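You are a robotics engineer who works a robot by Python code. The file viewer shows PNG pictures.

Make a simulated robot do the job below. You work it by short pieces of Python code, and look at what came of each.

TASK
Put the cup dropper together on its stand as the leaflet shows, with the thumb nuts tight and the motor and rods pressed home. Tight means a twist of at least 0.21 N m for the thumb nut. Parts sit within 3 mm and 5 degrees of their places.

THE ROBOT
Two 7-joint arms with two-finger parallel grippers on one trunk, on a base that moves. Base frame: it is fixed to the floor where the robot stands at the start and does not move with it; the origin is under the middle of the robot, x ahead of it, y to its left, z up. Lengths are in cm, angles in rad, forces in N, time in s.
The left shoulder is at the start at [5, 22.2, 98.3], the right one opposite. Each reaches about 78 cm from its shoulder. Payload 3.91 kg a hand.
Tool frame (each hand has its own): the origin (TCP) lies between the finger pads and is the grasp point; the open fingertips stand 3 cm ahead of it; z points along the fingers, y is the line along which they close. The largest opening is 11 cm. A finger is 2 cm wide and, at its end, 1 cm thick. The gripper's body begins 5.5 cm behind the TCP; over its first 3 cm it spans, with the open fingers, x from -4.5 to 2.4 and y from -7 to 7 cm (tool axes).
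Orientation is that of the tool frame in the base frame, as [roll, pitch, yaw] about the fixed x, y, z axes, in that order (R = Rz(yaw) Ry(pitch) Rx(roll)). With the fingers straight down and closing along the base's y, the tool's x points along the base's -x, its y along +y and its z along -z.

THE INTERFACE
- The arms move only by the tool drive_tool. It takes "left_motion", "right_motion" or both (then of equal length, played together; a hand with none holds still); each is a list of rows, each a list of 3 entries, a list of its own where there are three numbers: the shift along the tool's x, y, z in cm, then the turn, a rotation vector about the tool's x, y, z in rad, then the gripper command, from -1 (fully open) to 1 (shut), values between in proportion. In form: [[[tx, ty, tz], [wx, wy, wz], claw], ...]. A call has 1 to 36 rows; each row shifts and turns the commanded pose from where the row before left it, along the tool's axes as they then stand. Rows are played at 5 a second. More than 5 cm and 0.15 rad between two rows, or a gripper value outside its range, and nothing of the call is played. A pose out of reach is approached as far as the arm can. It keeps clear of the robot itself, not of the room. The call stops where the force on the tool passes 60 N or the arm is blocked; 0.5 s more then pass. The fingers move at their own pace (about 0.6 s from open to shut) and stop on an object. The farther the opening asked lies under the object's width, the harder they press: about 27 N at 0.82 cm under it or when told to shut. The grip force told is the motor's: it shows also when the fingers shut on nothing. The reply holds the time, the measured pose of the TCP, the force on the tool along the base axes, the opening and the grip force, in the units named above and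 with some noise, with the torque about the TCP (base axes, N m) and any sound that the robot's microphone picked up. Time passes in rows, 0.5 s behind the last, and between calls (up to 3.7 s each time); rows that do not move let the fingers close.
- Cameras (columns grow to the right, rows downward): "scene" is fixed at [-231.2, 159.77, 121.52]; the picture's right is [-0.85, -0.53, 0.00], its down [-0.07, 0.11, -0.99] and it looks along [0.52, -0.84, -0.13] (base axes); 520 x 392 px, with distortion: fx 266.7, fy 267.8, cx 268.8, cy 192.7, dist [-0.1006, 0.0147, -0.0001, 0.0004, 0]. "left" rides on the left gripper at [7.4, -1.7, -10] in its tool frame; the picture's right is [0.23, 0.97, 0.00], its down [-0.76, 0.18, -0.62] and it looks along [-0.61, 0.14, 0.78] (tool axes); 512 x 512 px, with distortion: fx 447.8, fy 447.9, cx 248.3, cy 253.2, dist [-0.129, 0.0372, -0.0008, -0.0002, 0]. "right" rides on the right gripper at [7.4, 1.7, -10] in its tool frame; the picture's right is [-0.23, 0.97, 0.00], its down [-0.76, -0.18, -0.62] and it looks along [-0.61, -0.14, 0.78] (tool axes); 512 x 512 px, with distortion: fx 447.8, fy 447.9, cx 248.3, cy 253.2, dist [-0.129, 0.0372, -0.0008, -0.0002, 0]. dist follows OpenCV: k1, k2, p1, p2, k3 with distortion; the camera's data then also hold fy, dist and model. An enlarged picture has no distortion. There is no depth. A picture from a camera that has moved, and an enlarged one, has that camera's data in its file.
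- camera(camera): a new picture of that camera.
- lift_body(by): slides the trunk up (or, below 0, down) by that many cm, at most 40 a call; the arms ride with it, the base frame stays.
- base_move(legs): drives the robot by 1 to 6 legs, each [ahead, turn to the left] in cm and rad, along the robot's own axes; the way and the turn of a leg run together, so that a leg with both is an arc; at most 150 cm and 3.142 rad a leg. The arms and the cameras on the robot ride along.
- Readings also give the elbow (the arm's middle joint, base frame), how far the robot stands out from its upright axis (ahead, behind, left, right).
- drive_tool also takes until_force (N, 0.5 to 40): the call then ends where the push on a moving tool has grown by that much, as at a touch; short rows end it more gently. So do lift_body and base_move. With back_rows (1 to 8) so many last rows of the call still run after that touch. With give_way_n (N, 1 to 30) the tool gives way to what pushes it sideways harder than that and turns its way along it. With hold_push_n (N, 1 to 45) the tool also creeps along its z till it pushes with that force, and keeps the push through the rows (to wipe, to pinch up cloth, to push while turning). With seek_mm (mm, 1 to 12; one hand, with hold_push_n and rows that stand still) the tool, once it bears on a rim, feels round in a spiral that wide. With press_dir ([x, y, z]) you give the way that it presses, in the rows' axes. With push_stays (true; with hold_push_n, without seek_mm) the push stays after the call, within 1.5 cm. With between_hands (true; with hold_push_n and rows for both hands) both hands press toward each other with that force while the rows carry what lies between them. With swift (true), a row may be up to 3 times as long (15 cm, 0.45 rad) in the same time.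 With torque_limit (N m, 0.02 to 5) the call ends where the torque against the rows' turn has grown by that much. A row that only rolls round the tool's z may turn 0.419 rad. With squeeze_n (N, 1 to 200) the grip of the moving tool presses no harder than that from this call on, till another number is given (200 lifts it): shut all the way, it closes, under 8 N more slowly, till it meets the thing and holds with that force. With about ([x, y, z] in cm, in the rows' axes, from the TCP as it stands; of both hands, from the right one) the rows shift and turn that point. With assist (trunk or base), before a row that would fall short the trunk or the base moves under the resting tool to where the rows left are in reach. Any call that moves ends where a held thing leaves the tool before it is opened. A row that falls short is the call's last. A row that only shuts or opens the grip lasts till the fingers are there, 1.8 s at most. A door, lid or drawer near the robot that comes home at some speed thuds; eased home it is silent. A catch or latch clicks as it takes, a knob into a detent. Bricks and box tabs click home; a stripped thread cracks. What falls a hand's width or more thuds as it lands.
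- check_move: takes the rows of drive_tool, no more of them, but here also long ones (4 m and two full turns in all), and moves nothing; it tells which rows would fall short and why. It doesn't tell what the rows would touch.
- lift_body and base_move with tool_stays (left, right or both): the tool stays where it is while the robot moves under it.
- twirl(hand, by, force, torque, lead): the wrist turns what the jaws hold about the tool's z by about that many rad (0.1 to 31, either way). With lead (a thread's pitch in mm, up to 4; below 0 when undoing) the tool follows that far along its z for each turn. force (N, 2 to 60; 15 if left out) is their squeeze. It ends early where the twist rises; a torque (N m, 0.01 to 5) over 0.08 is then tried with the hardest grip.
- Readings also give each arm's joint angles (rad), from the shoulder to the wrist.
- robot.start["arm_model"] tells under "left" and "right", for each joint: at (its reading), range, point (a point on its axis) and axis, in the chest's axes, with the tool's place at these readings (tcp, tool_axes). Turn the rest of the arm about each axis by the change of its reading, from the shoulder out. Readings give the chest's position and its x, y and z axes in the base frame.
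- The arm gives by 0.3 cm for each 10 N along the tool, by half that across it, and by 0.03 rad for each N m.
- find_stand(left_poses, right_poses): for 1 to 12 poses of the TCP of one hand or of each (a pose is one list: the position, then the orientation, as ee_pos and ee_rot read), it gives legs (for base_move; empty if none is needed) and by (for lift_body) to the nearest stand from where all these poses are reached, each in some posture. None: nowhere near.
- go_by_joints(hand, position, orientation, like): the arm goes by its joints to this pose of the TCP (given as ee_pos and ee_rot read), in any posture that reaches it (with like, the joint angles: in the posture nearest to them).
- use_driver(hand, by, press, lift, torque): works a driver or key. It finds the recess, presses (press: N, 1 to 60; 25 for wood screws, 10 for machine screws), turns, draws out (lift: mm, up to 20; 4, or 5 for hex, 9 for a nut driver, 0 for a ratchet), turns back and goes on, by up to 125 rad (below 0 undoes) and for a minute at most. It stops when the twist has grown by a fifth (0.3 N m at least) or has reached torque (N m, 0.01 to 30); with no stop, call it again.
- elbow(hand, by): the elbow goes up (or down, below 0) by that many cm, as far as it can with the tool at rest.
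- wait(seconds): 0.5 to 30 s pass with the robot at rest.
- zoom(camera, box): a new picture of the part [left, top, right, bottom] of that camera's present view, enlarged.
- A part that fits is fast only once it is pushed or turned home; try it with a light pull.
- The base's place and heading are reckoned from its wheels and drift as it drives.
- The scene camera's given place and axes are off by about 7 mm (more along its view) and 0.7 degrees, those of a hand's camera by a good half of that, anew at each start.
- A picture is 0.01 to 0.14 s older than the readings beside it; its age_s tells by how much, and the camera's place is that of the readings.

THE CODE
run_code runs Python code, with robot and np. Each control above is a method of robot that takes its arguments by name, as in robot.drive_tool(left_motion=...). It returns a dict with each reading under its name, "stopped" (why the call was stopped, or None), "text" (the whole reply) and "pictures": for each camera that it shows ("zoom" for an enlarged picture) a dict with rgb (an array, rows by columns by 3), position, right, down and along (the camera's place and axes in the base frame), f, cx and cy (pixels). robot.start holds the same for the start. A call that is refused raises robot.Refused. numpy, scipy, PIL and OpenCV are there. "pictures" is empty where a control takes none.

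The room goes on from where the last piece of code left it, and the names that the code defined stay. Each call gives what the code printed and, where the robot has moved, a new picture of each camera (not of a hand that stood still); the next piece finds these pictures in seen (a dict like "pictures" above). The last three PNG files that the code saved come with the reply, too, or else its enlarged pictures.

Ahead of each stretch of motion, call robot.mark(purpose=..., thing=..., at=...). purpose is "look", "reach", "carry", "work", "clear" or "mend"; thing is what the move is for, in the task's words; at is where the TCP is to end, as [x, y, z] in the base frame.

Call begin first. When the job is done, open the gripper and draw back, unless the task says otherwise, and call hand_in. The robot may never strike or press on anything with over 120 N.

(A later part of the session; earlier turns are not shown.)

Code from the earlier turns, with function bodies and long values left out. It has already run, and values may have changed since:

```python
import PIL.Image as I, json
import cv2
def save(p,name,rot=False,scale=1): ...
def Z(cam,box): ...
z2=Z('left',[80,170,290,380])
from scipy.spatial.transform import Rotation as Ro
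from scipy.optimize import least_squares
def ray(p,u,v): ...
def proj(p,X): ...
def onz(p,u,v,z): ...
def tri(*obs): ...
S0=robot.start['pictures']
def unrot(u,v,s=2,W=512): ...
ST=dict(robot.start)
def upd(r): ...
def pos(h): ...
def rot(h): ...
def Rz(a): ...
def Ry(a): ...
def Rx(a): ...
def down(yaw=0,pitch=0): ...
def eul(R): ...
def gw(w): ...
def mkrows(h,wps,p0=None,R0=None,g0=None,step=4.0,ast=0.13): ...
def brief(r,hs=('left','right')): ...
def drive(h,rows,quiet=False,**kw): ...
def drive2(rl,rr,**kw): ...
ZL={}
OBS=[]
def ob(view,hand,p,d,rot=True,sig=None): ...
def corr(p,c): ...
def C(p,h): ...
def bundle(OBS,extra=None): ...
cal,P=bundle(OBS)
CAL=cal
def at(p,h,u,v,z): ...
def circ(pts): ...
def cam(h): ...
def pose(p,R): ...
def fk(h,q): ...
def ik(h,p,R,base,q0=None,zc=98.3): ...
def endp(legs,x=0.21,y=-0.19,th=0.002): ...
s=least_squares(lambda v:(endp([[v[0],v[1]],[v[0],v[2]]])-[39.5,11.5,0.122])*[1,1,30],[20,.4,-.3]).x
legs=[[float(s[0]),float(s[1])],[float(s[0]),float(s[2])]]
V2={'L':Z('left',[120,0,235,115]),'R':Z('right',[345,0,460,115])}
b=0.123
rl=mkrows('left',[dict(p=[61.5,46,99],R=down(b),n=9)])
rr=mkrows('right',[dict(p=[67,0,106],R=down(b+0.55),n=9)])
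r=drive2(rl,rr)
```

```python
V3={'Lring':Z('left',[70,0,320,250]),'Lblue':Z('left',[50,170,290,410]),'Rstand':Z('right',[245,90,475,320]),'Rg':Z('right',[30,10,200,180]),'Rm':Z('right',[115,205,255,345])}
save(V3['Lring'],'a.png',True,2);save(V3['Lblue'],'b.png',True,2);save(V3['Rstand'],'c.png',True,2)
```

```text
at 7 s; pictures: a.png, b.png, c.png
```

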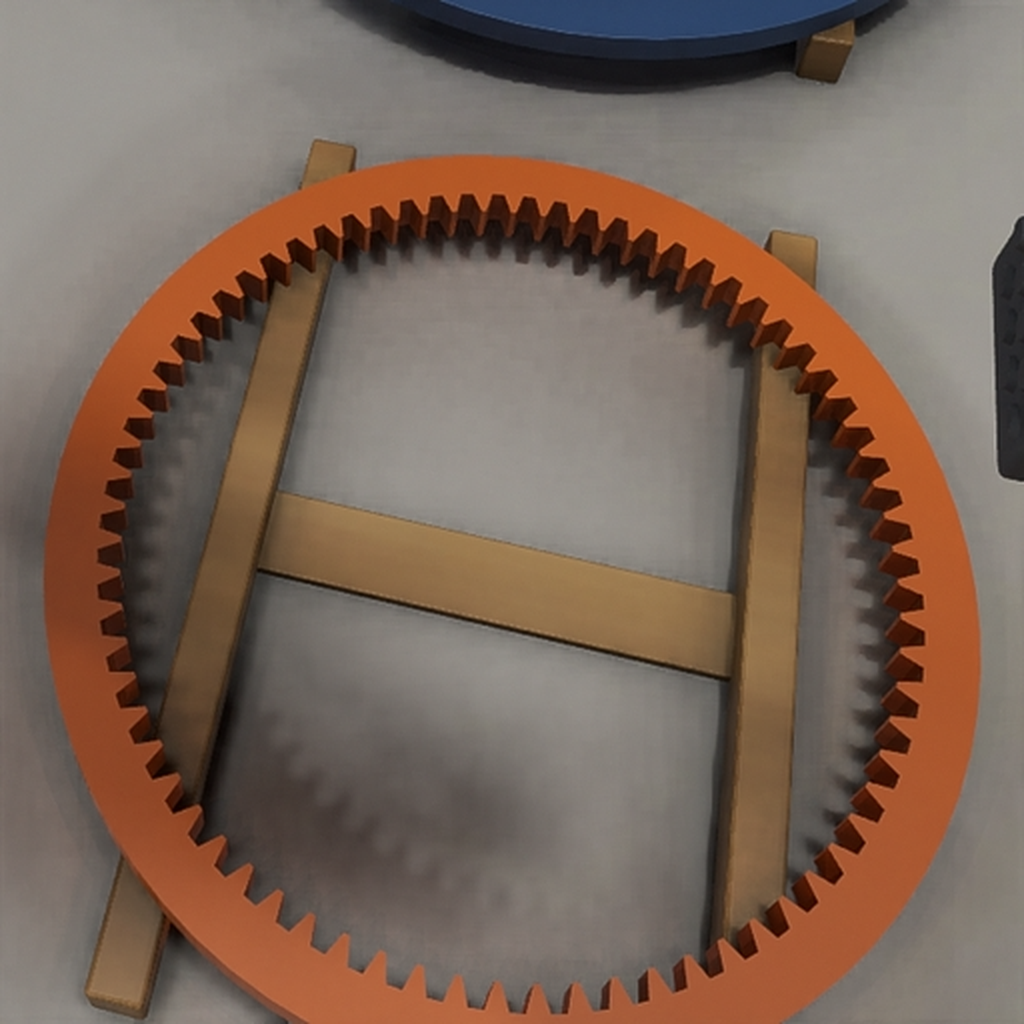

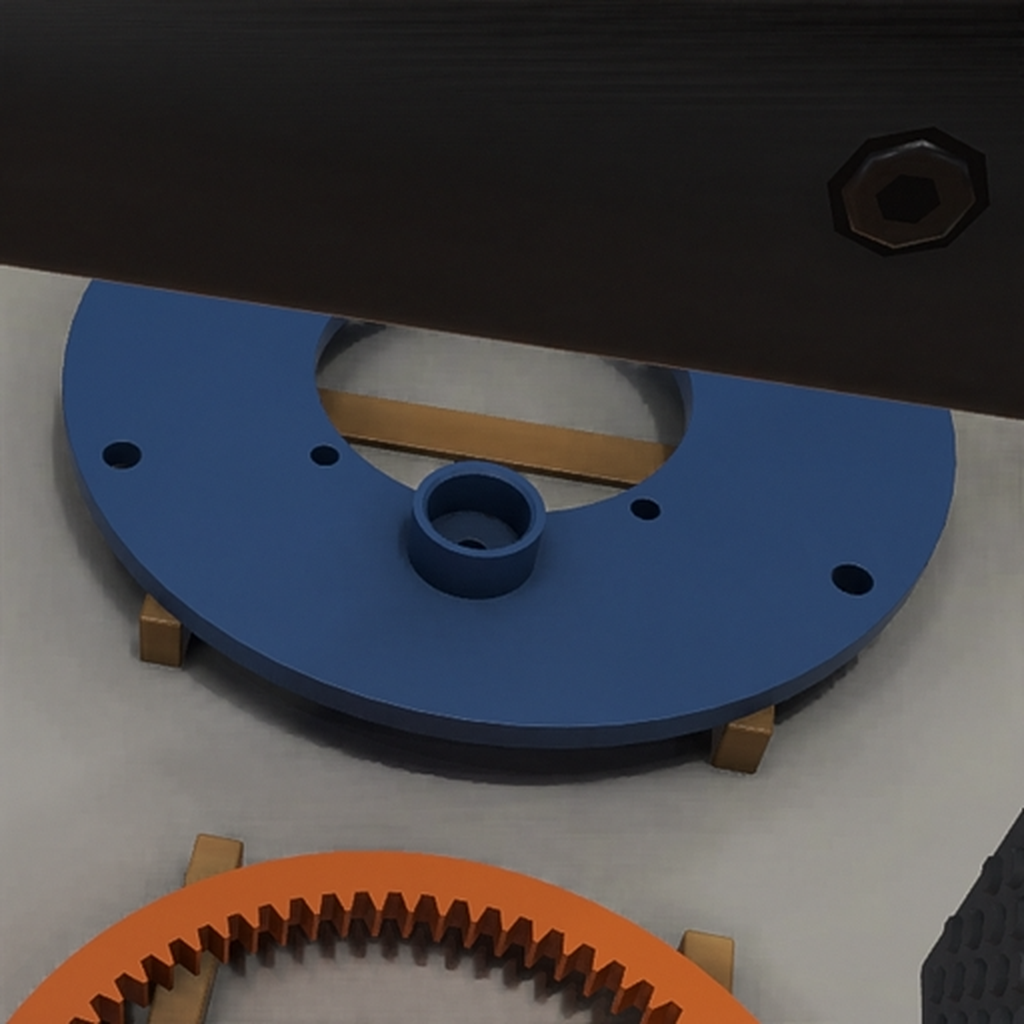

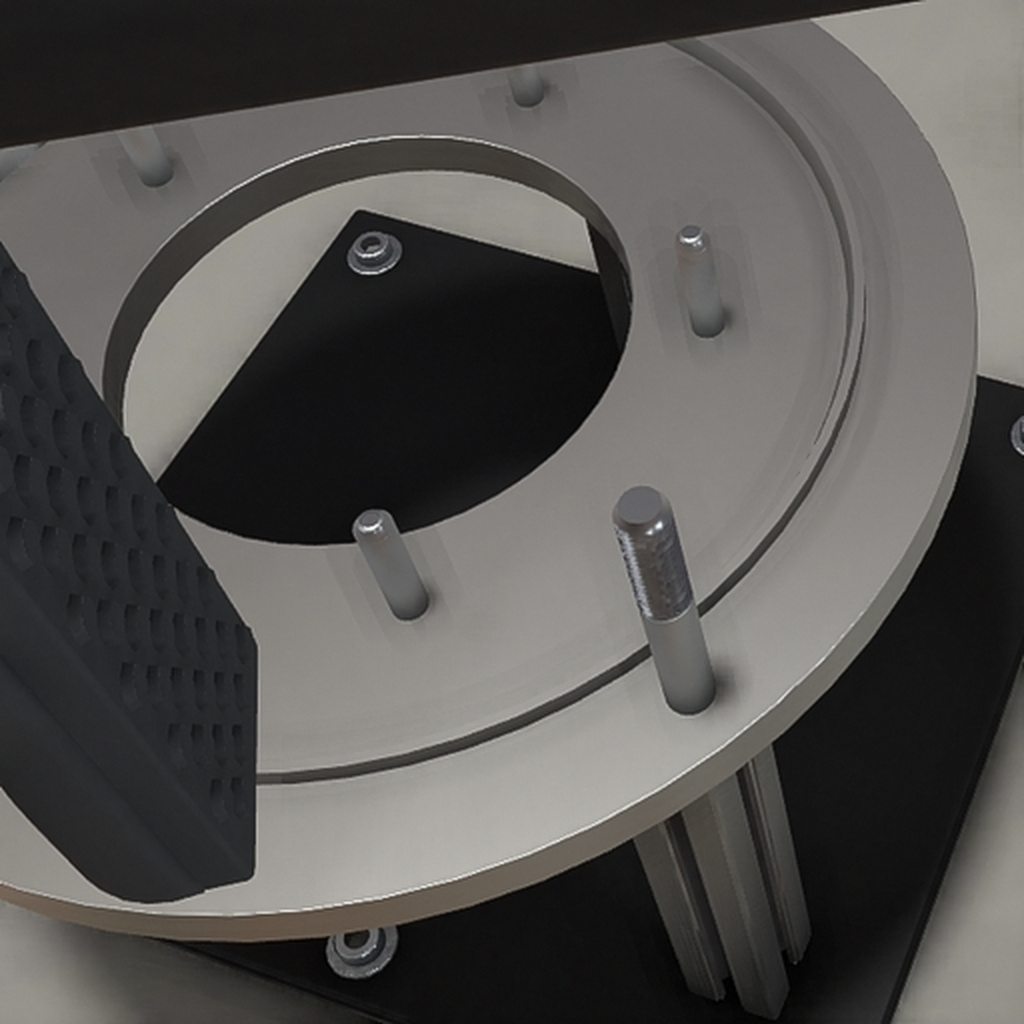

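```python
ps=[cam('left') for i in range(4)]
for p in ps: print(p['position'],np.round(p['along'],4).tolist())
def hole(p,u,v,r=12,rot=True):
    if rot: u,v=unrot(u,v)
    g=np.asarray(p['rgb']).astype(float).max(2)
    x0,y0=int(max(0,u-r)),int(max(0,v-r));w=g[y0:int(v+r+1),x0:int(u+r+1)]
    w=cv2.resize(w,None,fx=4,fy=4,interpolation=cv2.INTER_CUBIC)
    bg=np.median(np.r_[w[0],w[-1],w[:,0],w[:,-1]]);th=bg-0.35*(bg-np.percentile(w,2))
    n,lab=cv2.connectedComponents((w<th).astype('uint8'))
    cy,cx=(v-y0)*4+1.5,(u-x0)*4+1.5
    best=min(range(1,n),key=lambda i:np.hypot(*(np.mean(np.nonzero(lab==i),1)-[cy,cx]))+ (50 if (lab==i).sum()<30 else 0))
    c=max(cv2.findContours((lab==best).astype('uint8'),cv2.RETR_EXTERNAL,cv2.CHAIN_APPROX_NONE)[0],key=len)
    (ex,ey),ax,_=cv2.fitEllipse(cv2.convexHull(c) if len(cv2.convexHull(c))>5 else c)
    return x0+(ex-1.5)/4,y0+(ey-1.5)/4
def obh(view,hand,p,d,r=14,rot=True,sig=0.5):
    for n,(u,v) in d.items():
        a,c=hole(p,u,v,r,rot); u0,v0=unrot(u,v) if rot else (u,v)
        if np.hypot(a-u0,c-v0)>2.5: print('moved',view,n,a-u0,c-v0)
        OBS.append((view,hand,p,a,c,n,sig))
save(V3['Rg'],'a.png',True,2)
im=np.hstack([V2['L']['rgb'][::-1,::-1],V2['R']['rgb'][::-1,::-1]]);I.fromarray(im).save('b.png')
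save(V3['Rm'],'c.png',True,2)
```

```text
[ 54.62  43.47 109.  ] [0.5878, 0.2139, -0.7803]
[ 54.62  43.47 109.  ] [0.5878, 0.2139, -0.7803]
[ 54.62  43.47 109.  ] [0.5878, 0.2139, -0.7803]
[ 54.62  43.47 109.  ] [0.5878, 0.2139, -0.7803]
at 7 s; pictures: a.png, b.png, c.png
```

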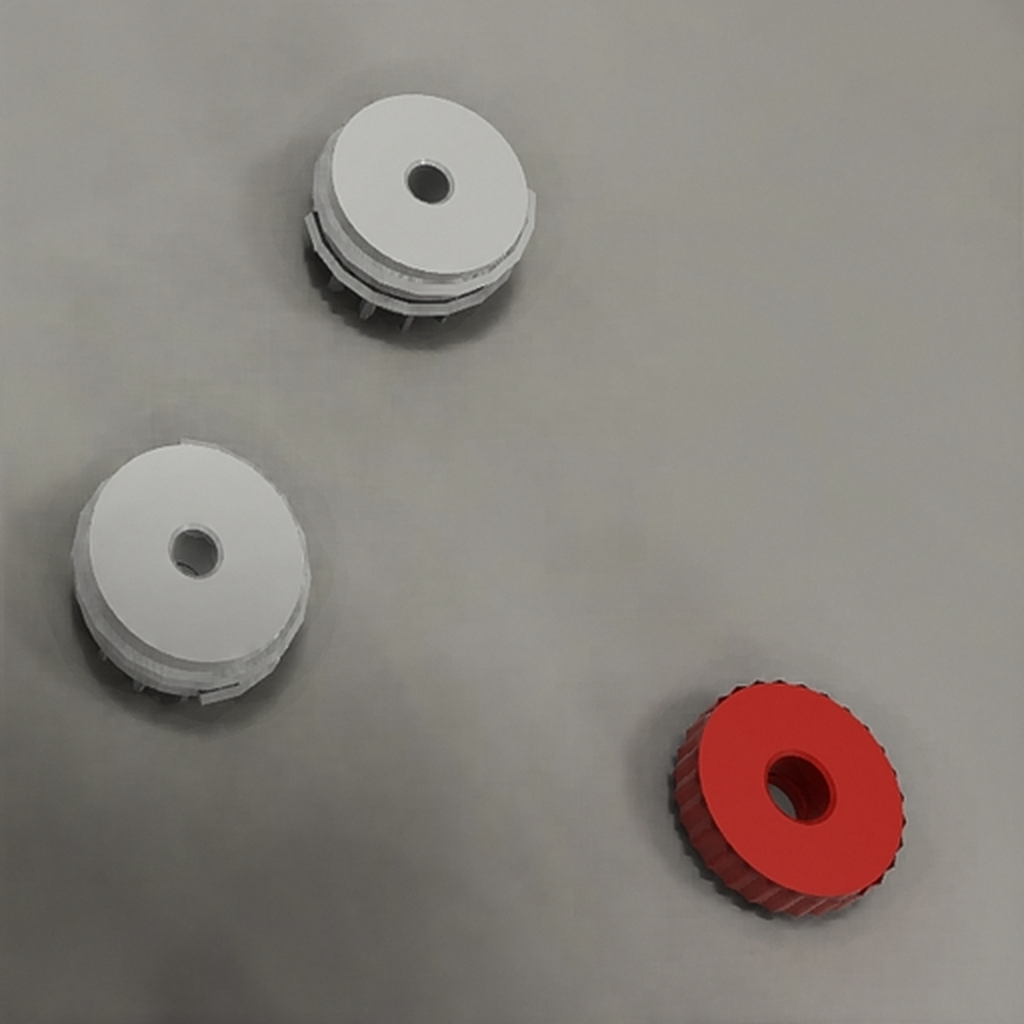

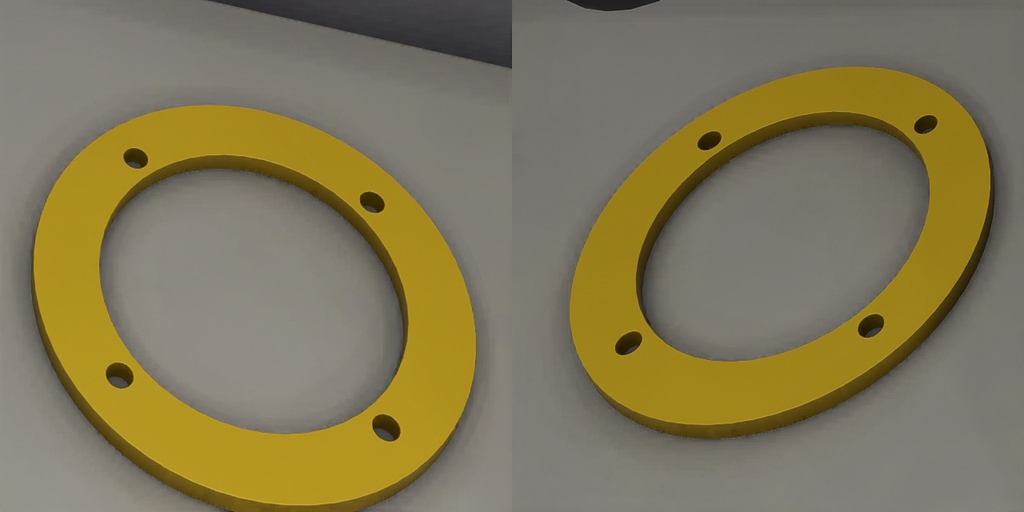

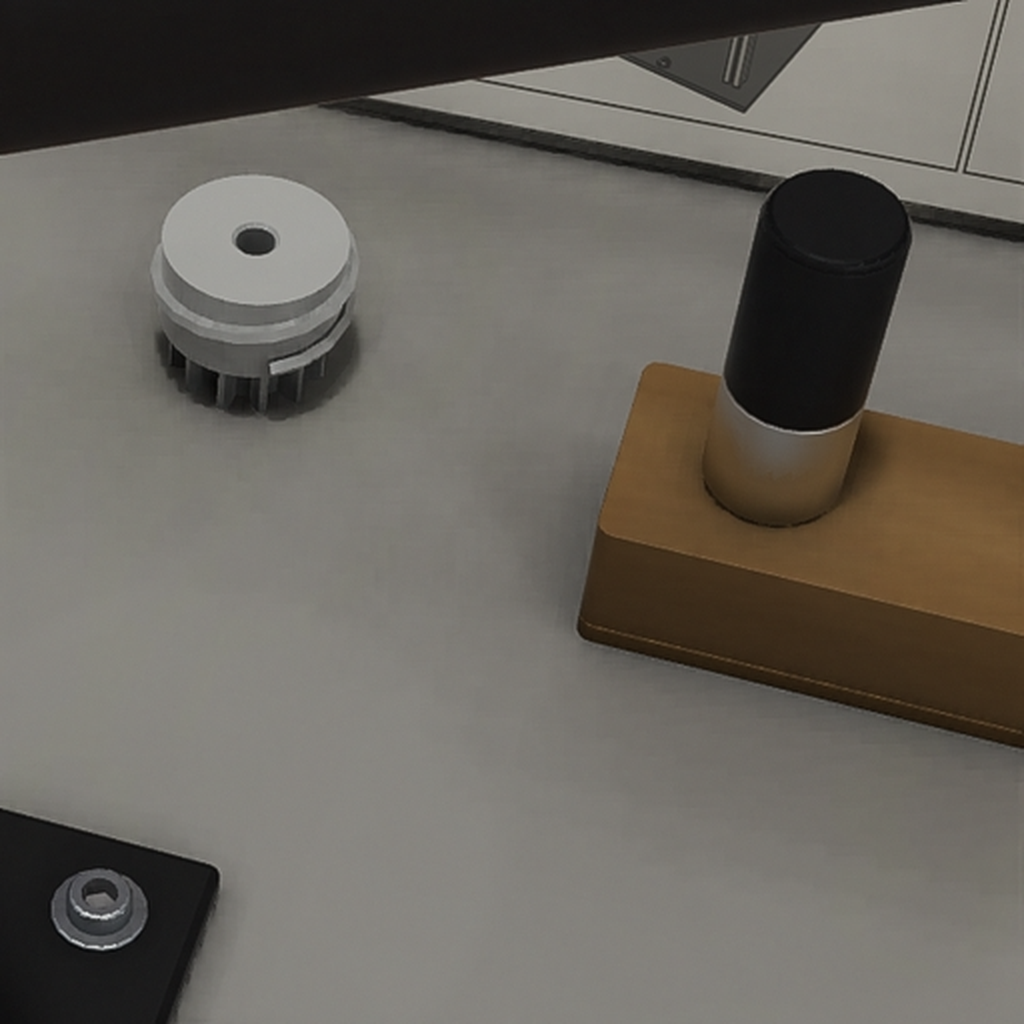

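```python
OBS=[o for o in OBS if not(o[0]=='L0' and o[5] in('gA','gB'))]
ob('L0','left',S0['left'],dict(gB=(46.5,260),gA=(39,293.5)),rot=False,sig=1.5)
ob('R3','right',V3['Rstand'],dict(studR=(640,505),pinFR=(371,519),pinBR=(691,233),screwF=(354,939),screwBL=(370,244)))
ob('R1','right',ZL['R_stand'],dict(screwBL=(238,440),screwBR=(879,357)))
ob('R3','right',V3['Rg'],dict(gA=(430,182),gB=(195,551),n1=(801,787)))
ob('R3','right',V3['Rm'],dict(gE=(255,239),motor=(837,215),screwBR=(100,891)))
obh('L1','left',ZL['L_yel'],dict(yBL=(370,156),yBR=(705,184),yFR=(696,370),yFL=(335,341)),r=13)
obh('L2','left',V2['L'],dict(yBL=(272,316),yBR=(744,404),yFR=(772,856),yFL=(240,750)),r=18)
obh('R2','right',V2['R'],dict(yBL=(394,280),yBR=(826,248),yFR=(718,650),yFL=(232,686)),r=18)
obh('L1','left',ZL['L_blue'],dict(bL=(132,486),bR=(652,548),bsFL=(290,481),bsFR=(519,508)),r=11)
obh('L3','left',V3['Lblue'],dict(bL=(121,454),bR=(853,579),bsFL=(324,455),bsFR=(645,509)),r=14)
OLD={'L0','R0','L1','R1'}
ODO=np.zeros(4)
def odo(p,o):
    q=dict(p);R=Rz(o[3]);c=np.array([75,15,0.])
    q['position']=R@(np.array(p['position'])-c)+c+o[:3]
    for k in('right','down','along'): q[k]=R@np.array(p[k])
    return q
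GROUPS=[['gA','gB','gC','gD','gE'],['pinFL','pinFR','pinBL','pinBR','pinB'],['studL','studR','studB'],['yBL','yBR','yFL','yFR'],['bL','bR','bB','bsFL','bsFR','bsBL','bsBR'],['n1','n2','n3'],['screwF','screwBL','screwBR']]
DV={}
def bundle(OBS,extra=None,verbose=True):
    global CAL,ODO,P,DV
    vs={}
    for o in OBS: vs.setdefault(o[5],set()).add(o[0])
    names=[n for n in vs if len(vs[n])>=2]; O=[o for o in OBS if o[5] in names]
    views=sorted({o[0] for o in O})
    X0=[tri(*[(C(odo(o[2],ODO) if o[0] in OLD else o[2],o[1]),o[3],o[4]) for o in O if o[5]==n])[0] for n in names]
    nv=len(views)
    x0=np.r_[CAL['left'],CAL['right'],ODO,np.zeros(6*nv),np.ravel(X0)]
    pics={}
    for i,o in enumerate(O): pics.setdefault((o[0],id(o[2])),[]).append(i)
    ni=np.array([names.index(o[5]) for o in O]);uv=np.array([[o[3],o[4]] for o in O]);sg=np.array([o[6] for o in O])[:,None]
    def res(x):
        cal={'left':x[:6],'right':x[6:12]}; od=x[12:16]; dv=x[16:16+6*nv].reshape(-1,6); X=x[16+6*nv:].reshape(-1,3)
        e=np.zeros((len(O),2))
        for (v,_),ix in pics.items():
            o=O[ix[0]];p=odo(o[2],od) if v in OLD else o[2]
            e[ix]=proj(corr(p,cal[o[1]]+dv[views.index(v)]),X[ni[ix]])-uv[ix]
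        out=list((e/sg).ravel())
        out+=list(x[:12]/np.tile([.25,.25,.25,.005,.005,.005],2))+list(od/[2,2,.02,.03])
        out+=list((dv/np.array([.04,.04,.04,.0015,.0015,.0015])).ravel())
        D=dict(zip(names,X))
        for g in GROUPS:
            zz=np.array([D[n][2] for n in g if n in D])
            if len(zz)>1: out+=list((zz-zz.mean())/0.02)
        if extra: out+=list(extra(D,cal))
        return np.array(out)
    s=least_squares(res,x0,loss='soft_l1',f_scale=2,x_scale='jac')
    sd=np.sqrt(np.diag(np.linalg.inv(s.jac.T@s.jac)))
    rr=s.fun[:2*len(O)].reshape(-1,2)
    CAL={'left':s.x[:6],'right':s.x[6:12]};ODO=s.x[12:16];P=dict(zip(names,s.x[16+6*nv:].reshape(-1,3)));DV=dict(zip(views,s.x[16:16+6*nv].reshape(-1,6)))
    if verbose:
        print('rms',np.sqrt((rr**2).mean()).round(2),'worst',[(O[i][0],O[i][5],rr[i].round(1).tolist()) for i in np.argsort(-np.abs(rr).max(1))[:4]])
        for nm,a in(('calL',slice(0,6)),('calR',slice(6,12)),('odo',slice(12,16))): print(nm,s.x[a].round(4).tolist(),sd[a].round(4).tolist())
        print('dv rms',np.sqrt((np.array(list(DV.values()))**2).mean(0)).round(4).tolist())
bundle(OBS)
for k,v in P.items(): print(k,v)
```

```text
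rms 0.38 worst [('R1', 'motor', [0.5, 1.5]), ('R1', 'screwF', [1.3, -0.8]), ('L1', 'pinBR', [0.0, 1.0]), ('L0', 'screwF', [-1.0, -0.1])]
calL [0.2828, -0.176, -0.1602, 0.0013, -0.0052, -0.0001] [0.2163, 0.1573, 0.1596, 0.0021, 0.0027, 0.0018]
calR [-0.1533, 0.081, -0.1066, -0.004, -0.0012, 0.0018] [0.2027, 0.1617, 0.1512, 0.0021, 0.0025, 0.002]
odo [-0.0794, -0.3858, -0.0021, -0.0085] [0.1513, 0.1182, 0.0198, 0.0019]
dv rms [0.0071, 0.0068, 0.007, 0.0005, 0.0005, 0.0003]
pinS [68.1   14.922 90.826]
pinFL [68.832 18.554 92.116]
screwF [67.285 14.81  77.406]
cFR [67.691  3.892 76.681]
studR [70.283  6.784 94.902]
pinBL [75.152 21.489 92.111]
pinBR [76.524 10.222 92.113]
pinFR [69.694 11.576 92.12 ]
lfc [102.144  20.737  76.804]
gE [97.052 10.188 79.066]
gA [80.922 -6.034 79.066]
gB [73.705 -4.478 79.066]
motor [95.815  0.89  84.312]
gD [ 69.737 -24.983  79.065]
n1 [ 74.7   -13.422  77.854]
n2 [ 66.482 -15.332  77.854]
s1 [ 65.569 -11.009  78.939]
screwBL [82.695 26.166 77.405]
screwBR [85.01   7.47  77.406]
yBL [115.305  38.148  76.842]
yBR [116.667  30.81   76.843]
yFR [109.317  29.451  76.844]
yFL [107.958  36.788  76.844]
bL [82.925 55.172 78.579]
bR [84.94  38.612 78.574]
bsFL [84.573 50.717 78.578]
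bsFR [85.473 43.33  78.576]
at 7 s; pictures: none, as the robot has not moved
```

```python
def CV(p,h,view=None):
    if view in OLD: p=odo(p,ODO)
    return corr(p,CAL[h]+DV.get(view,0))
def samp(p,X):
    uv=proj(p,X.reshape(-1,3)).astype('float32').reshape(X.shape[:-1]+(2,))
    return cv2.remap(np.asarray(p['rgb']).astype('float32'),uv[...,0],uv[...,1],cv2.INTER_CUBIC,borderValue=(np.nan,)*3)
def ortho(p,c,z,half,N=800,yaw=0):
    s=np.linspace(half,-half,N);dx,dy=np.meshgrid(s,s,indexing='ij')
    X=np.stack([c[0]+dx*np.cos(yaw)-dy*np.sin(yaw),c[1]+dx*np.sin(yaw)+dy*np.cos(yaw),np.full_like(dx,z)],-1)
    return np.clip(np.nan_to_num(samp(p,X)),0,255).astype('uint8')
def edges(p,c,r,z,angs,fn,w=0.4,sign=0,minstr=4):
    rs=np.linspace(r-w,r+w,81);A,Rr=np.meshgrid(angs,rs,indexing='ij')
    X=np.stack([c[0]+Rr*np.cos(A),c[1]+Rr*np.sin(A),np.full_like(A,z)],-1)
    g=fn(samp(p,X)); out=[]
    from scipy.ndimage import gaussian_filter1d
    for i in range(len(angs)):
        if np.isnan(g[i]).any(): continue
        d=gaussian_filter1d(g[i],2,order=1); d=np.abs(d) if sign==0 else sign*d
        k=np.argmax(d)
        if 2<k<78 and d[k]*10>minstr: out.append(proj(p,X[i,k])[0])
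    return np.array(out)
def fitc(sets,c,r,z,fixz=False,fixr=False):
    rs=[ray(p,*uv) for p,U in sets for uv in U];o=np.array([a for a,_ in rs]);d=np.array([a for _,a in rs])
    def f(x):
        X=o+d*((x[3]-o[:,2])/d[:,2])[:,None]
        return np.r_[np.linalg.norm(X[:,:2]-x[:2],axis=1)-x[2],(x[3]-z)*(100 if fixz else 0),(x[2]-r)*(100 if fixr else 0)]
    s=least_squares(f,[c[0],c[1],r,z],loss='cauchy',f_scale=0.02)
    return s.x,np.median(np.abs(s.fun[:-2])).round(3),len(rs)
orange=lambda a:a[...,0]-a[...,2]
gray=lambda a:a.mean(-1)
p1=CV(ZL['L_ring'],'left','L1');p3=CV(V3['Lring'],'left','L3');p0=CV(S0['left'],'left','L0')
c=[66.5,43.6];r0=8.5;z=78.8
for it in range(2):
    an=np.radians(np.arange(-80,80,3))
    sets=[(p,edges(p,c,r0,z,an+a0,orange,0.6 if it==0 else .2,-1)) for p,a0 in((p1,0.7),(p3,0.2))]
    x,e,n=fitc(sets,c,r0,z);print(x,e,n);c,r0,z=x[:2],x[2],x[3]
RING=x
a=ortho(p3,c,z,10,700);bb=ortho(p1,c,z,10,700)
I.fromarray(np.hstack([a,bb])).save('a.png')
# stand
pins=[P[n] for n in('pinFL','pinFR','pinBL','pinBR')];print('pins',circ(pins))
sc=circ(pins)[0]
ps=[CV(ZL['L_stand'],'left','L1'),CV(V3['Rstand'],'right','R3'),CV(ZL['R_stand'],'right','R1'),CV(z2,'left','L0')]
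for nm,r_,z_,cen,wd in(('inner hole near edge',4.25,90.0,np.pi,60),('outer far edge',10.8,90.3,0,60),('recess near lip',8.6,90.3,np.pi,50)):
    cc=sc
    for it in range(2):
        sets=[]
        for p in ps:
            az=np.arctan2(sc[1]-p['position'][1],sc[0]-p['position'][0])
            sets.append((p,edges(p,cc,r_,z_,az+cen+np.radians(np.arange(-wd,wd,3)),gray,0.4 if it==0 else .15,-1 if 'recess' in nm else 0)))
        x,e,n=fitc(sets,cc,r_,z_);cc,r_,z_=x[:2],x[2],x[3]
    print(nm,x,e,n)
I.fromarray(np.hstack([ortho(ps[0],sc,90.0,11.5,700),ortho(ps[1],sc,90.0,11.5,700)])).save('b.png')
```

```text
[66.661 43.802  8.325 78.399] 0.004 97
[66.661 43.803  8.329 78.394] 0.01 99
pins (array([74.038, 15.642]), np.float64(5.95732722165931), np.float64(0.006675465609926333))
inner hole near edge [74.117 15.643  4.86  90.7  ] 0.061 48
outer far edge [74.205 15.239 11.078 89.99 ] 0.052 17
recess near lip [73.97  15.659  8.766 90.143] 0.013 128
at 7 s; pictures: a.png, b.png
```

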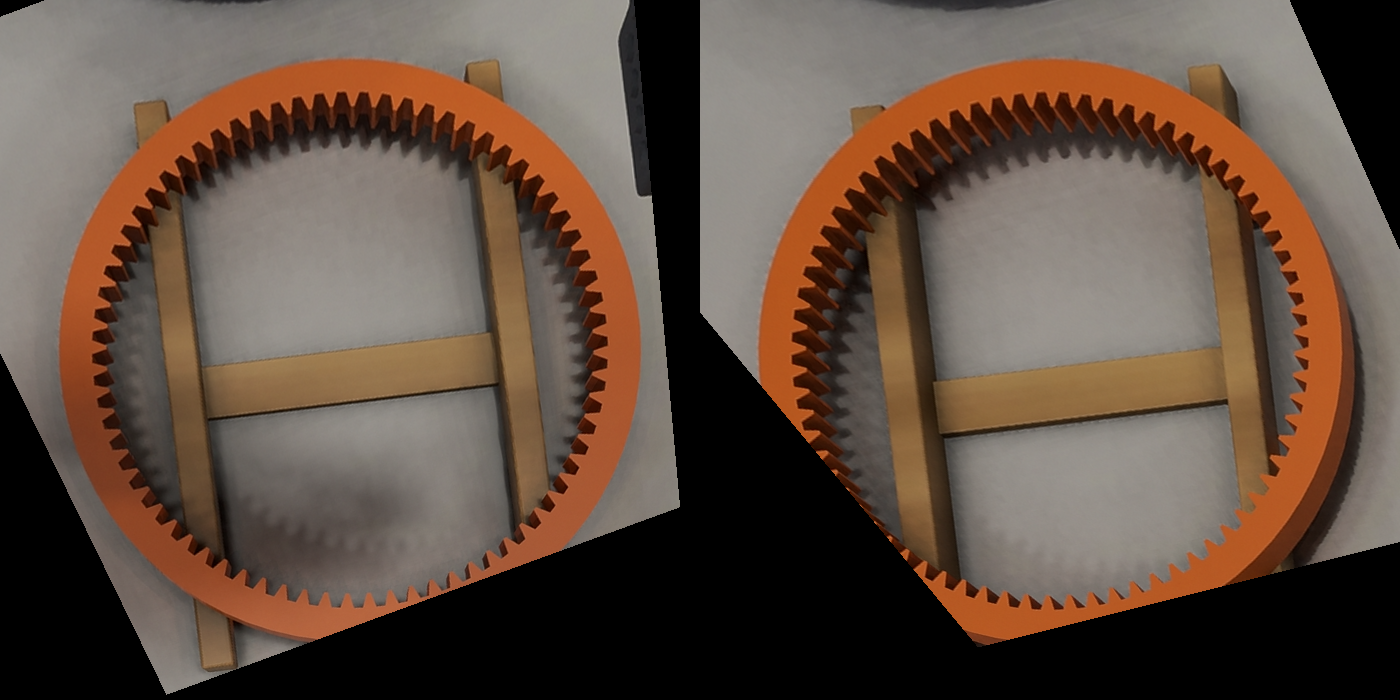

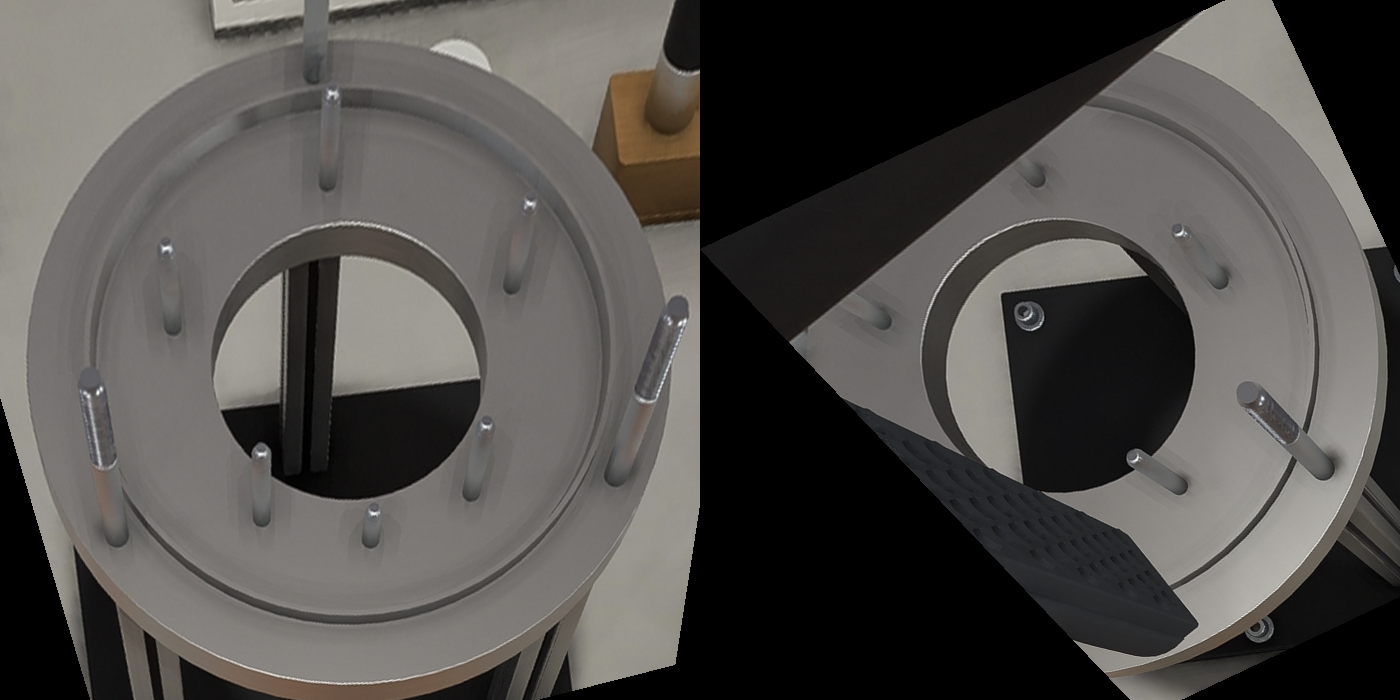

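```python
zz=Z('right',[262,140,332,210]); zz2=Z('right',[275,240,345,310])
I.fromarray(np.hstack([zz['rgb'][::-1,::-1],zz2['rgb'][::-1,::-1]])).save('a.png')
FZ={'lA':Z('left',[10,110,110,210]),'lB':Z('left',[360,175,460,275]),'rA':Z('right',[35,170,135,270]),'rB':Z('right',[400,100,500,200])}
g=lambda a:np.clip(255*(a/255.)**0.55,0,255).astype('uint8')
I.fromarray(np.vstack([np.hstack([g(FZ['lA']['rgb']),g(FZ['lB']['rgb'])]),np.hstack([g(FZ['rA']['rgb']),g(FZ['rB']['rgb'])])])).save('b.png')
an=np.linspace(0,2*np.pi,1440,endpoint=False)
X=np.stack([RING[0]+7.15*np.cos(an),RING[1]+7.15*np.sin(an),0*an+RING[3]],-1)[None]
s=np.nan_to_num(samp(p3,X)[0,:,0]); print(np.argsort(-np.abs(np.fft.rfft(s))[20:])[:3]+20)
for nm,r_,z_,cen,wd,sg in(('inner near',4.5,89.7,np.pi,60,1),('outer near',10.55,89.7,np.pi,45,-1)):
    cc=sc
    for it in range(2):
        sets=[]
        for p in ps:
            az=np.arctan2(sc[1]-p['position'][1],sc[0]-p['position'][0])
            sets.append((p,edges(p,cc,r_,z_,az+cen+np.radians(np.arange(-wd,wd,3)),gray,0.25 if it==0 else .12,sg)))
        x,e,n=fitc(sets,cc,r_,z_);cc,r_,z_=x[:2],x[2],x[3]
    print(nm,x,e,n)
```

```text
[ 72 144 288]
inner near [74.04  15.649  4.579 89.621] 0.011 144
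outer near [73.99  15.675 10.718 89.666] 0.014 118
at 7 s; pictures: a.png, b.png
```

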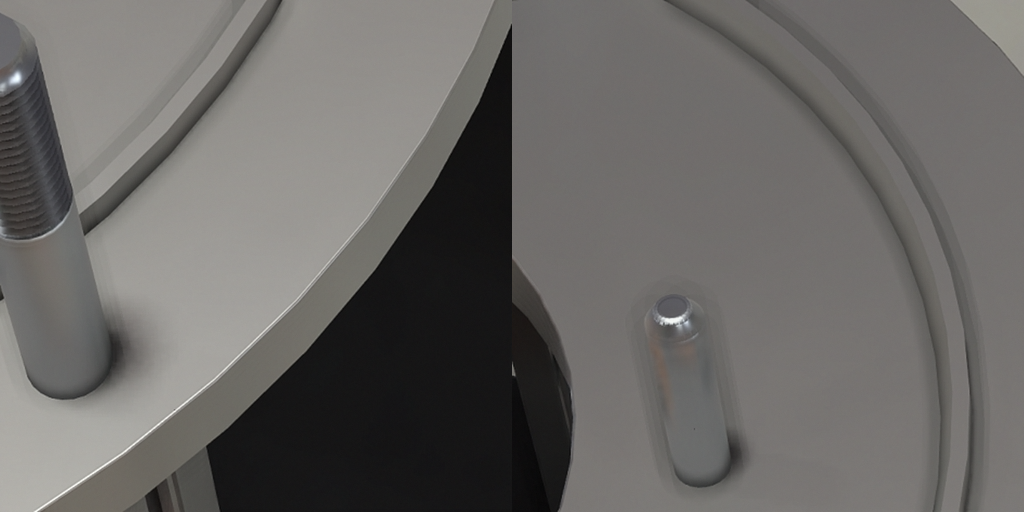

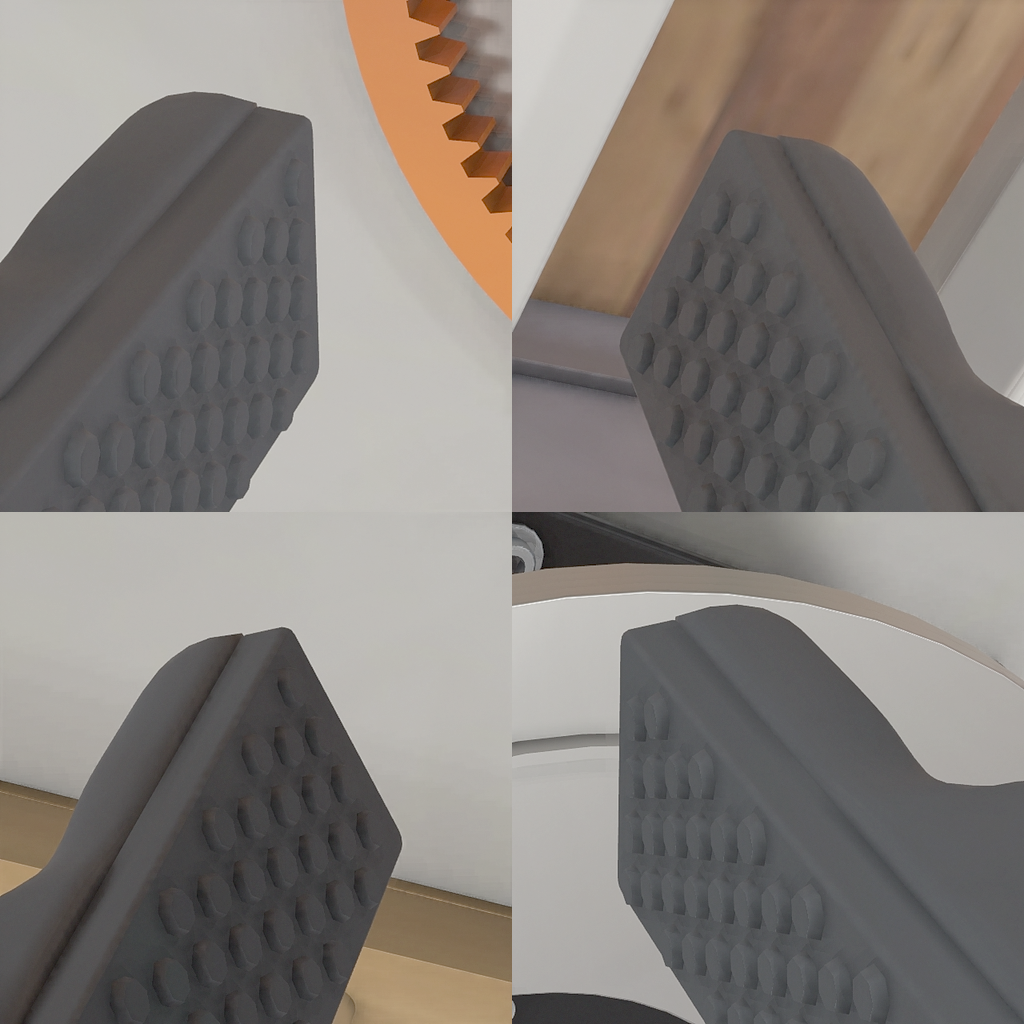

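```python
def totool(p,h,tp=None,tR=None):
    tp=pos(h) if tp is None else tp; tR=rot(h) if tR is None else tR
    q=dict(p);q['position']=tR.T@(np.array(p['position'])-tp)
    for k in('right','down','along'): q[k]=tR.T@np.array(p[k])
    return q
FO=[('left',totool(FZ['lA'],'left'),(311,119),(1,-1)),('left',totool(FZ['lA'],'left'),(319,372),(-1,-1)),('left',totool(FZ['lB'],'left'),(220,131),(1,1)),('left',totool(FZ['lB'],'left'),(108,343),(-1,1)),
('right',totool(FZ['rA'],'right'),(287,116),(1,-1)),('right',totool(FZ['rA'],'right'),(402,331),(-1,-1)),('right',totool(FZ['rB'],'right'),(110,120),(1,1)),('right',totool(FZ['rB'],'right'),(106,366),(-1,1))]
print(FO[0][1]['position'],FO[4][1]['position'],FO[0][1]['along'])
for h,p,uv,s in FO:
    print(h,s,onz(p,*uv,3.0),onz(C(p,h),*uv,3.0))
```

```text
[  7.295  -1.68  -10.025] [  7.417   1.87  -10.097] [-0.607  0.141  0.782]
left (1, -1) [ 0.722 -5.861  3.   ] [ 1.02  -5.725  3.   ]
left (-1, -1) [-1.193 -5.85   3.   ] [-0.9  -5.72  3.  ]
left (1, 1) [0.712 5.353 3.   ] [0.998 5.489 3.   ]
left (-1, 1) [-1.204  5.347  3.   ] [-0.915  5.477  3.   ]
right (1, -1) [ 1.095 -5.171  3.   ] [ 1.017 -5.432  3.   ]
right (-1, -1) [-0.819 -5.158  3.   ] [-0.926 -5.427  3.   ]
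right (1, 1) [1.15  5.906 3.   ] [1.053 5.783 3.   ]
right (-1, 1) [-0.694  5.905  3.   ] [-0.817  5.781  3.   ]
at 7 s; pictures: none, as the robot has not moved
```

```python
r=robot.camera(camera='left');print(r['text']); print([k for k in r])
print(seen['left']['position'],seen['left']['along'].tolist(),r['pictures']['left']['along'].tolist(), r['pictures']['left']['right'].tolist())
print(totool(S0['left'],'left',np.array(robot.start['left_ee_pos']),Ro.from_euler('xyz',robot.start['left_ee_rot']).as_matrix())['position'])
q=totool(S0['left'],'left',np.array(robot.start['left_ee_pos']),Ro.from_euler('xyz',robot.start['left_ee_rot']).as_matrix());print(q['right'].tolist(),q['down'].tolist(),q['along'].tolist())
q=totool(S0['right'],'right',np.array(robot.start['right_ee_pos']),Ro.from_euler('xyz',robot.start['right_ee_rot']).as_matrix());print(q['position'],q['right'].tolist(),q['down'].tolist(),q['along'].tolist())
```

```text
taken
['stopped', 'text', 'taken', 'pictures']
[ 54.62  43.47 109.  ] [0.5878, 0.2139, -0.7803] [0.5878, 0.2139, -0.7803] [-0.3449, 0.9387, -0.0025]
[  7.414  -1.605 -10.007]
[0.2246745008234353, 0.974385645741298, -0.0005215870529616342] [-0.7629808313205304, 0.17557066261671442, -0.6221089000052646] [-0.6060822183692866, 0.14024598431219515, 0.7828494098234143]
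[ 7.451  1.702 -9.992] [-0.22622216176097448, 0.9740345021301114, -0.00014895750285134657] [-0.7601802821141225, -0.17667860258649606, -0.625265311746123] [-0.609064371598477, -0.1413020595353155, 0.780407719862144]
at 7 s; pictures: none, as the robot has not moved
```

```python
NOM={}
for h,s in(('left',1),('right',-1)):
    al=np.array([-0.6078,0.1409*s,0.7815]);al/=np.linalg.norm(al);ri=np.array([0.2258*s,0.9742,0]);ri-=al*(ri@al);ri/=np.linalg.norm(ri)
    NOM[h]=dict(position=np.array([7.4,-1.7*s,-10.]),right=ri,down=np.cross(al,ri),along=al)
def TF(p,h,cal=None):
    q=dict(p);q.update(NOM[h]);return corr(q,CAL[h] if cal is None else cal)
def toolpose(p,h):
    Rc=np.stack([p['right'],p['down'],p['along']],1);U,_,Vt=np.linalg.svd(Rc);Rc=U@Vt
    Rn=np.stack([NOM[h][k] for k in('right','down','along')],1);R=Rc@Rn.T
    return np.array(p['position'])-R@NOM[h]['position'],R
def fingers(D,cal):
    X=np.array([onz(TF(p,h,cal[h]),*uv,3.0)[:2]*s for h,p,uv,s in FO])
    out=list(((X-X.mean(0))/0.03).ravel())
    return out+[(X[:,1].mean()-5.55)/0.05]
bundle(OBS,fingers)
for h,p,uv,s in FO: print(h,s,onz(TF(p,h),*uv,3.0))
for k,v in P.items(): print(k,v,end='; ')
p1=CV(ZL['L_ring'],'left','L1');p3=CV(V3['Lring'],'left','L3')
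c,r0,z=RING[:2],RING[2],RING[3]
for it in range(2):
    an=np.radians(np.arange(-80,80,3))
    sets=[(p,edges(p,c,r0,z,an+a0,orange,0.4 if it==0 else .2,-1)) for p,a0 in((p1,0.7),(p3,0.2))]
    x,e,n=fitc(sets,c,r0,z);c,r0,z=x[:2],x[2],x[3]
RING=x;print('\nring',x,e,n, toolpose(V3['Lring'],'left')[0])
```

```text
rms 0.39 worst [('R1', 'motor', [0.5, 1.6]), ('R1', 'screwF', [1.3, -0.7]), ('L1', 'pinBR', [0.0, 1.1]), ('L0', 'screwF', [-0.9, -0.2])]
calL [0.4187, -0.0458, -0.0079, 0.0013, -0.0072, 0.0002] [0.0415, 0.0373, 0.0976, 0.002, 0.0023, 0.0013]
calR [-0.1495, 0.1967, -0.0525, -0.0037, -0.0023, 0.0035] [0.0378, 0.0377, 0.0969, 0.002, 0.002, 0.0014]
odo [-0.1899, -0.3255, -0.0023, -0.0086] [0.0908, 0.0894, 0.0196, 0.0018]
dv rms [0.0055, 0.0084, 0.0071, 0.0005, 0.0004, 0.0004]
left (1, -1) [ 0.963 -5.582  3.   ]
left (-1, -1) [-0.952 -5.579  3.   ]
left (1, 1) [0.949 5.584 3.   ]
left (-1, 1) [-0.957  5.574  3.   ]
right (1, -1) [ 0.939 -5.574  3.   ]
right (-1, -1) [-0.991 -5.569  3.   ]
right (1, 1) [0.961 5.574 3.   ]
right (-1, 1) [-0.898  5.57   3.   ]
pinS [68.275 15.055 90.725]; pinFL [69.012 18.699 92.022]; screwF [67.445 14.932 77.271]; cFR [67.842  3.975 76.532]; studR [70.458  6.878 94.817]; pinBL [75.368 21.636 92.018]; pinBR [76.731 10.318 92.02 ]; pinFR [69.872 11.692 92.026]; lfc [102.439  20.809  76.672]; gE [97.33  10.236 78.929]; gA [81.106 -6.024 78.929]; gB [73.862 -4.449 78.928]; motor [96.071  0.901 84.199]; gD [ 69.834 -25.031  78.928]; n1 [ 74.842 -13.434  77.711]; n2 [ 66.587 -15.337  77.711]; s1 [ 65.637 -10.997  78.865]; screwBL [82.938 26.305 77.27 ]; screwBR [85.227  7.528 77.27 ]; yBL [115.549  38.222  76.786]; yBR [116.903  30.865  76.786]; yFR [109.534  29.518  76.786]; yFL [108.182  36.875  76.788]; bL [83.069 55.28  78.578]; bR [85.074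 38.728 78.573]; bsFL [84.714 50.827 78.577]; bsFR [85.609 43.443 78.575]; 
ring [66.786 43.94   8.322 78.416] 0.011 100 [61.779 46.058 99.015]
at 7 s; pictures: none, as the robot has not moved
```

```python
ex=lambda a:np.array([np.cos(a),np.sin(a),0.])
gp=np.array([RING[0],RING[1],80.9])+7.64*ex(b+np.pi/2);print(gp)
robot.mark(purpose='reach',thing='ring gear',at=gp.tolist())
rows=mkrows('left',[dict(p=gp+[-1,-1,7],R=down(b),g=gw(3.2)),dict(p=gp+[0,0,1.6],step=2.5)])
print(robot.check_move(left_motion=rows)['text'])
r=drive('left',rows)
V4=Z('left',[0,0,400,400]);print(toolpose(V4,'left')[0])
p4=CV(V4,'left')
def overlay(p,curves,name,rot=True,scale=2,gamma=0.75):
    im=np.clip(255*(np.asarray(p['rgb'])/255.)**gamma,0,255).astype('uint8');im=cv2.resize(im,None,fx=scale,fy=scale,interpolation=cv2.INTER_CUBIC)
    for X,col in curves:
        for u,v in proj(p,X):
            if abs(u)<5000 and abs(v)<5000: cv2.circle(im,(int(round((u+.5)*scale-.5)),int(round((v+.5)*scale-.5))),1,col,-1)
    if rot: im=im[::-1,::-1]
    if name: I.fromarray(np.ascontiguousarray(im)).save(name)
    return np.ascontiguousarray(im)
def cir(c,r,z,n=60):
    a=np.linspace(0,2*np.pi,n,endpoint=False);return np.stack([c[0]+r*np.cos(a),c[1]+r*np.sin(a),0*a+z],1)
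_=overlay(p4,[(cir(RING,RING[2],RING[3],120),(0,255,0))],'a.png')
```

```text
[65.849 51.522 80.9  ]
every row is in reach
t=9.3 stopped=None
 left p=[65.74, 51.61, 82.45] rot=[3.136, -0.008, -3.016] F=[-0.7, 0.8, 0.0] T=[-0.02, 0.02, 0.01] w=3.17 gf=0.1 
 left joints allow a turn about the tool's z of: [0.349, -5.411]
[65.773 51.673 82.547]
at 9 s; pictures: scene, left, a.png
```

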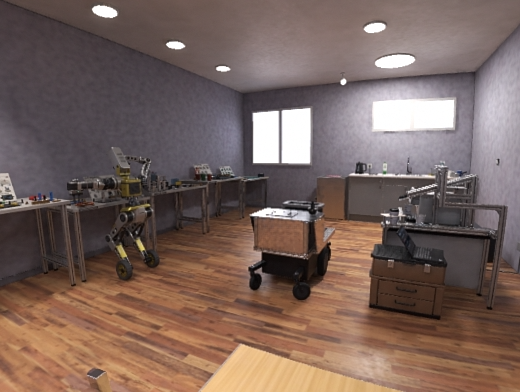

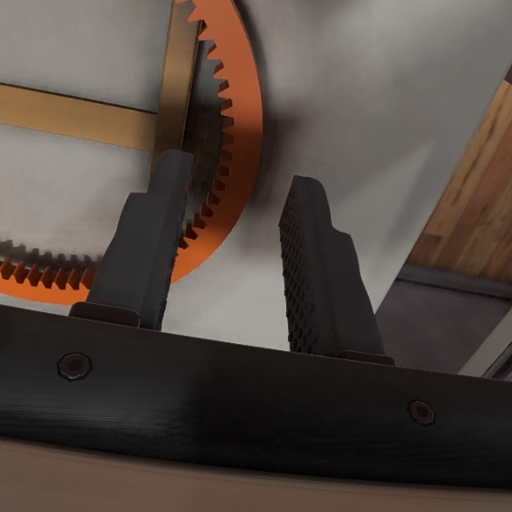

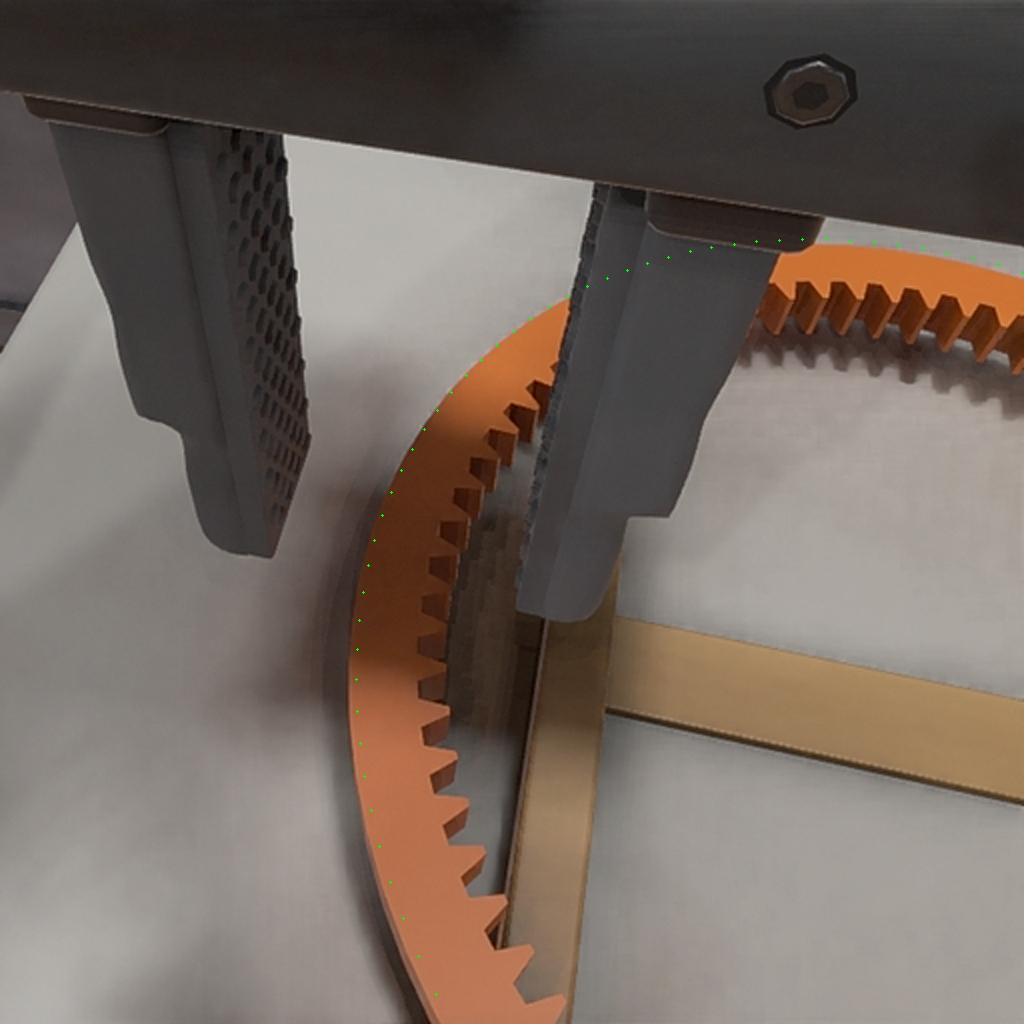

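```python
an=np.radians(np.r_[np.arange(-15,22,2),np.arange(45,120,2)])
U4=edges(p4,RING,RING[2],RING[3],an,orange,0.3,-1)
U3=edges(p3,RING,RING[2],RING[3],np.radians(np.arange(-80,100,3)),orange,0.3,-1)
print(fitc([(p4,U4),(p3,U3)],RING,RING[2],RING[3]))
print(fitc([(p4,U4)],RING,8.32,RING[3],fixr=True))
print(fitc([(p4,U4)],RING,8.32,78.4,fixz=True))
print(fitc([(p3,U3)],RING,8.32,78.4,fixz=True))
tp,tR=toolpose(V4,'left');print(tp,eul(tR),toolpose(seen['left'],'left')[0])
```

```text
(array([66.907, 43.955,  8.441, 78.057]), np.float64(0.011), 107)
(array([66.705, 44.023,  8.32 , 78.342]), np.float64(0.005), 47)
(array([66.672, 44.045,  8.286, 78.4  ]), np.float64(0.005), 47)
(array([66.815, 43.945,  8.312, 78.4  ]), np.float64(0.007), 60)
[65.773 51.673 82.547] [3.1369883668200065, -0.008234503300101892, -3.016891503872062] [65.773 51.673 82.547]
at 9 s; pictures: none, as the robot has not moved
```

```python
gp=np.array([66.72,44.01,80.8])+7.63*ex(b+np.pi/2);print(gp)
tp,tR=toolpose(V4,'left')
p0=(tp+pos('left'))/2
rows=mkrows('left',[dict(p=gp,R=down(b),g=gw(2.6),n=2),dict(g=1.0,n=1),dict(n=1)],p0=p0)
r=drive('left',rows)
V5=Z('left',[0,0,400,400]);tp,tR=toolpose(V5,'left');print(tp,eul(tR))
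p5=CV(V5,'left')
an=np.radians(np.r_[np.arange(-15,20,2),np.arange(45,65,2),np.arange(100,125,2)])
U5=edges(p5,[66.72,44.01],8.32,78.3,an,orange,0.3,-1)
x,e,n=fitc([(p5,U5)],RING,8.32,78.3,fixr=True);print(x,e,n)
_=overlay(p5,[(cir(x,x[2],x[3],120),(0,255,0))],'a.png')
```

```text
[65.784 51.582 80.8  ]
t=10.7 stopped=None
 left p=[65.83, 51.44, 80.87] rot=[3.14, 0.007, -3.024] F=[0.6, 0.1, -1.4] T=[0.01, 0.0, 0.02] w=1.32 gf=26.8 
 left joints allow a turn about the tool's z of: [0.349, -5.411]
[65.864 51.452 80.918] [3.138702251492635, 0.005797079280740247, -3.024039989473075]
[61.937 41.673  8.32  90.848] 0.0 13
at 11 s; pictures: scene, left, a.png
```

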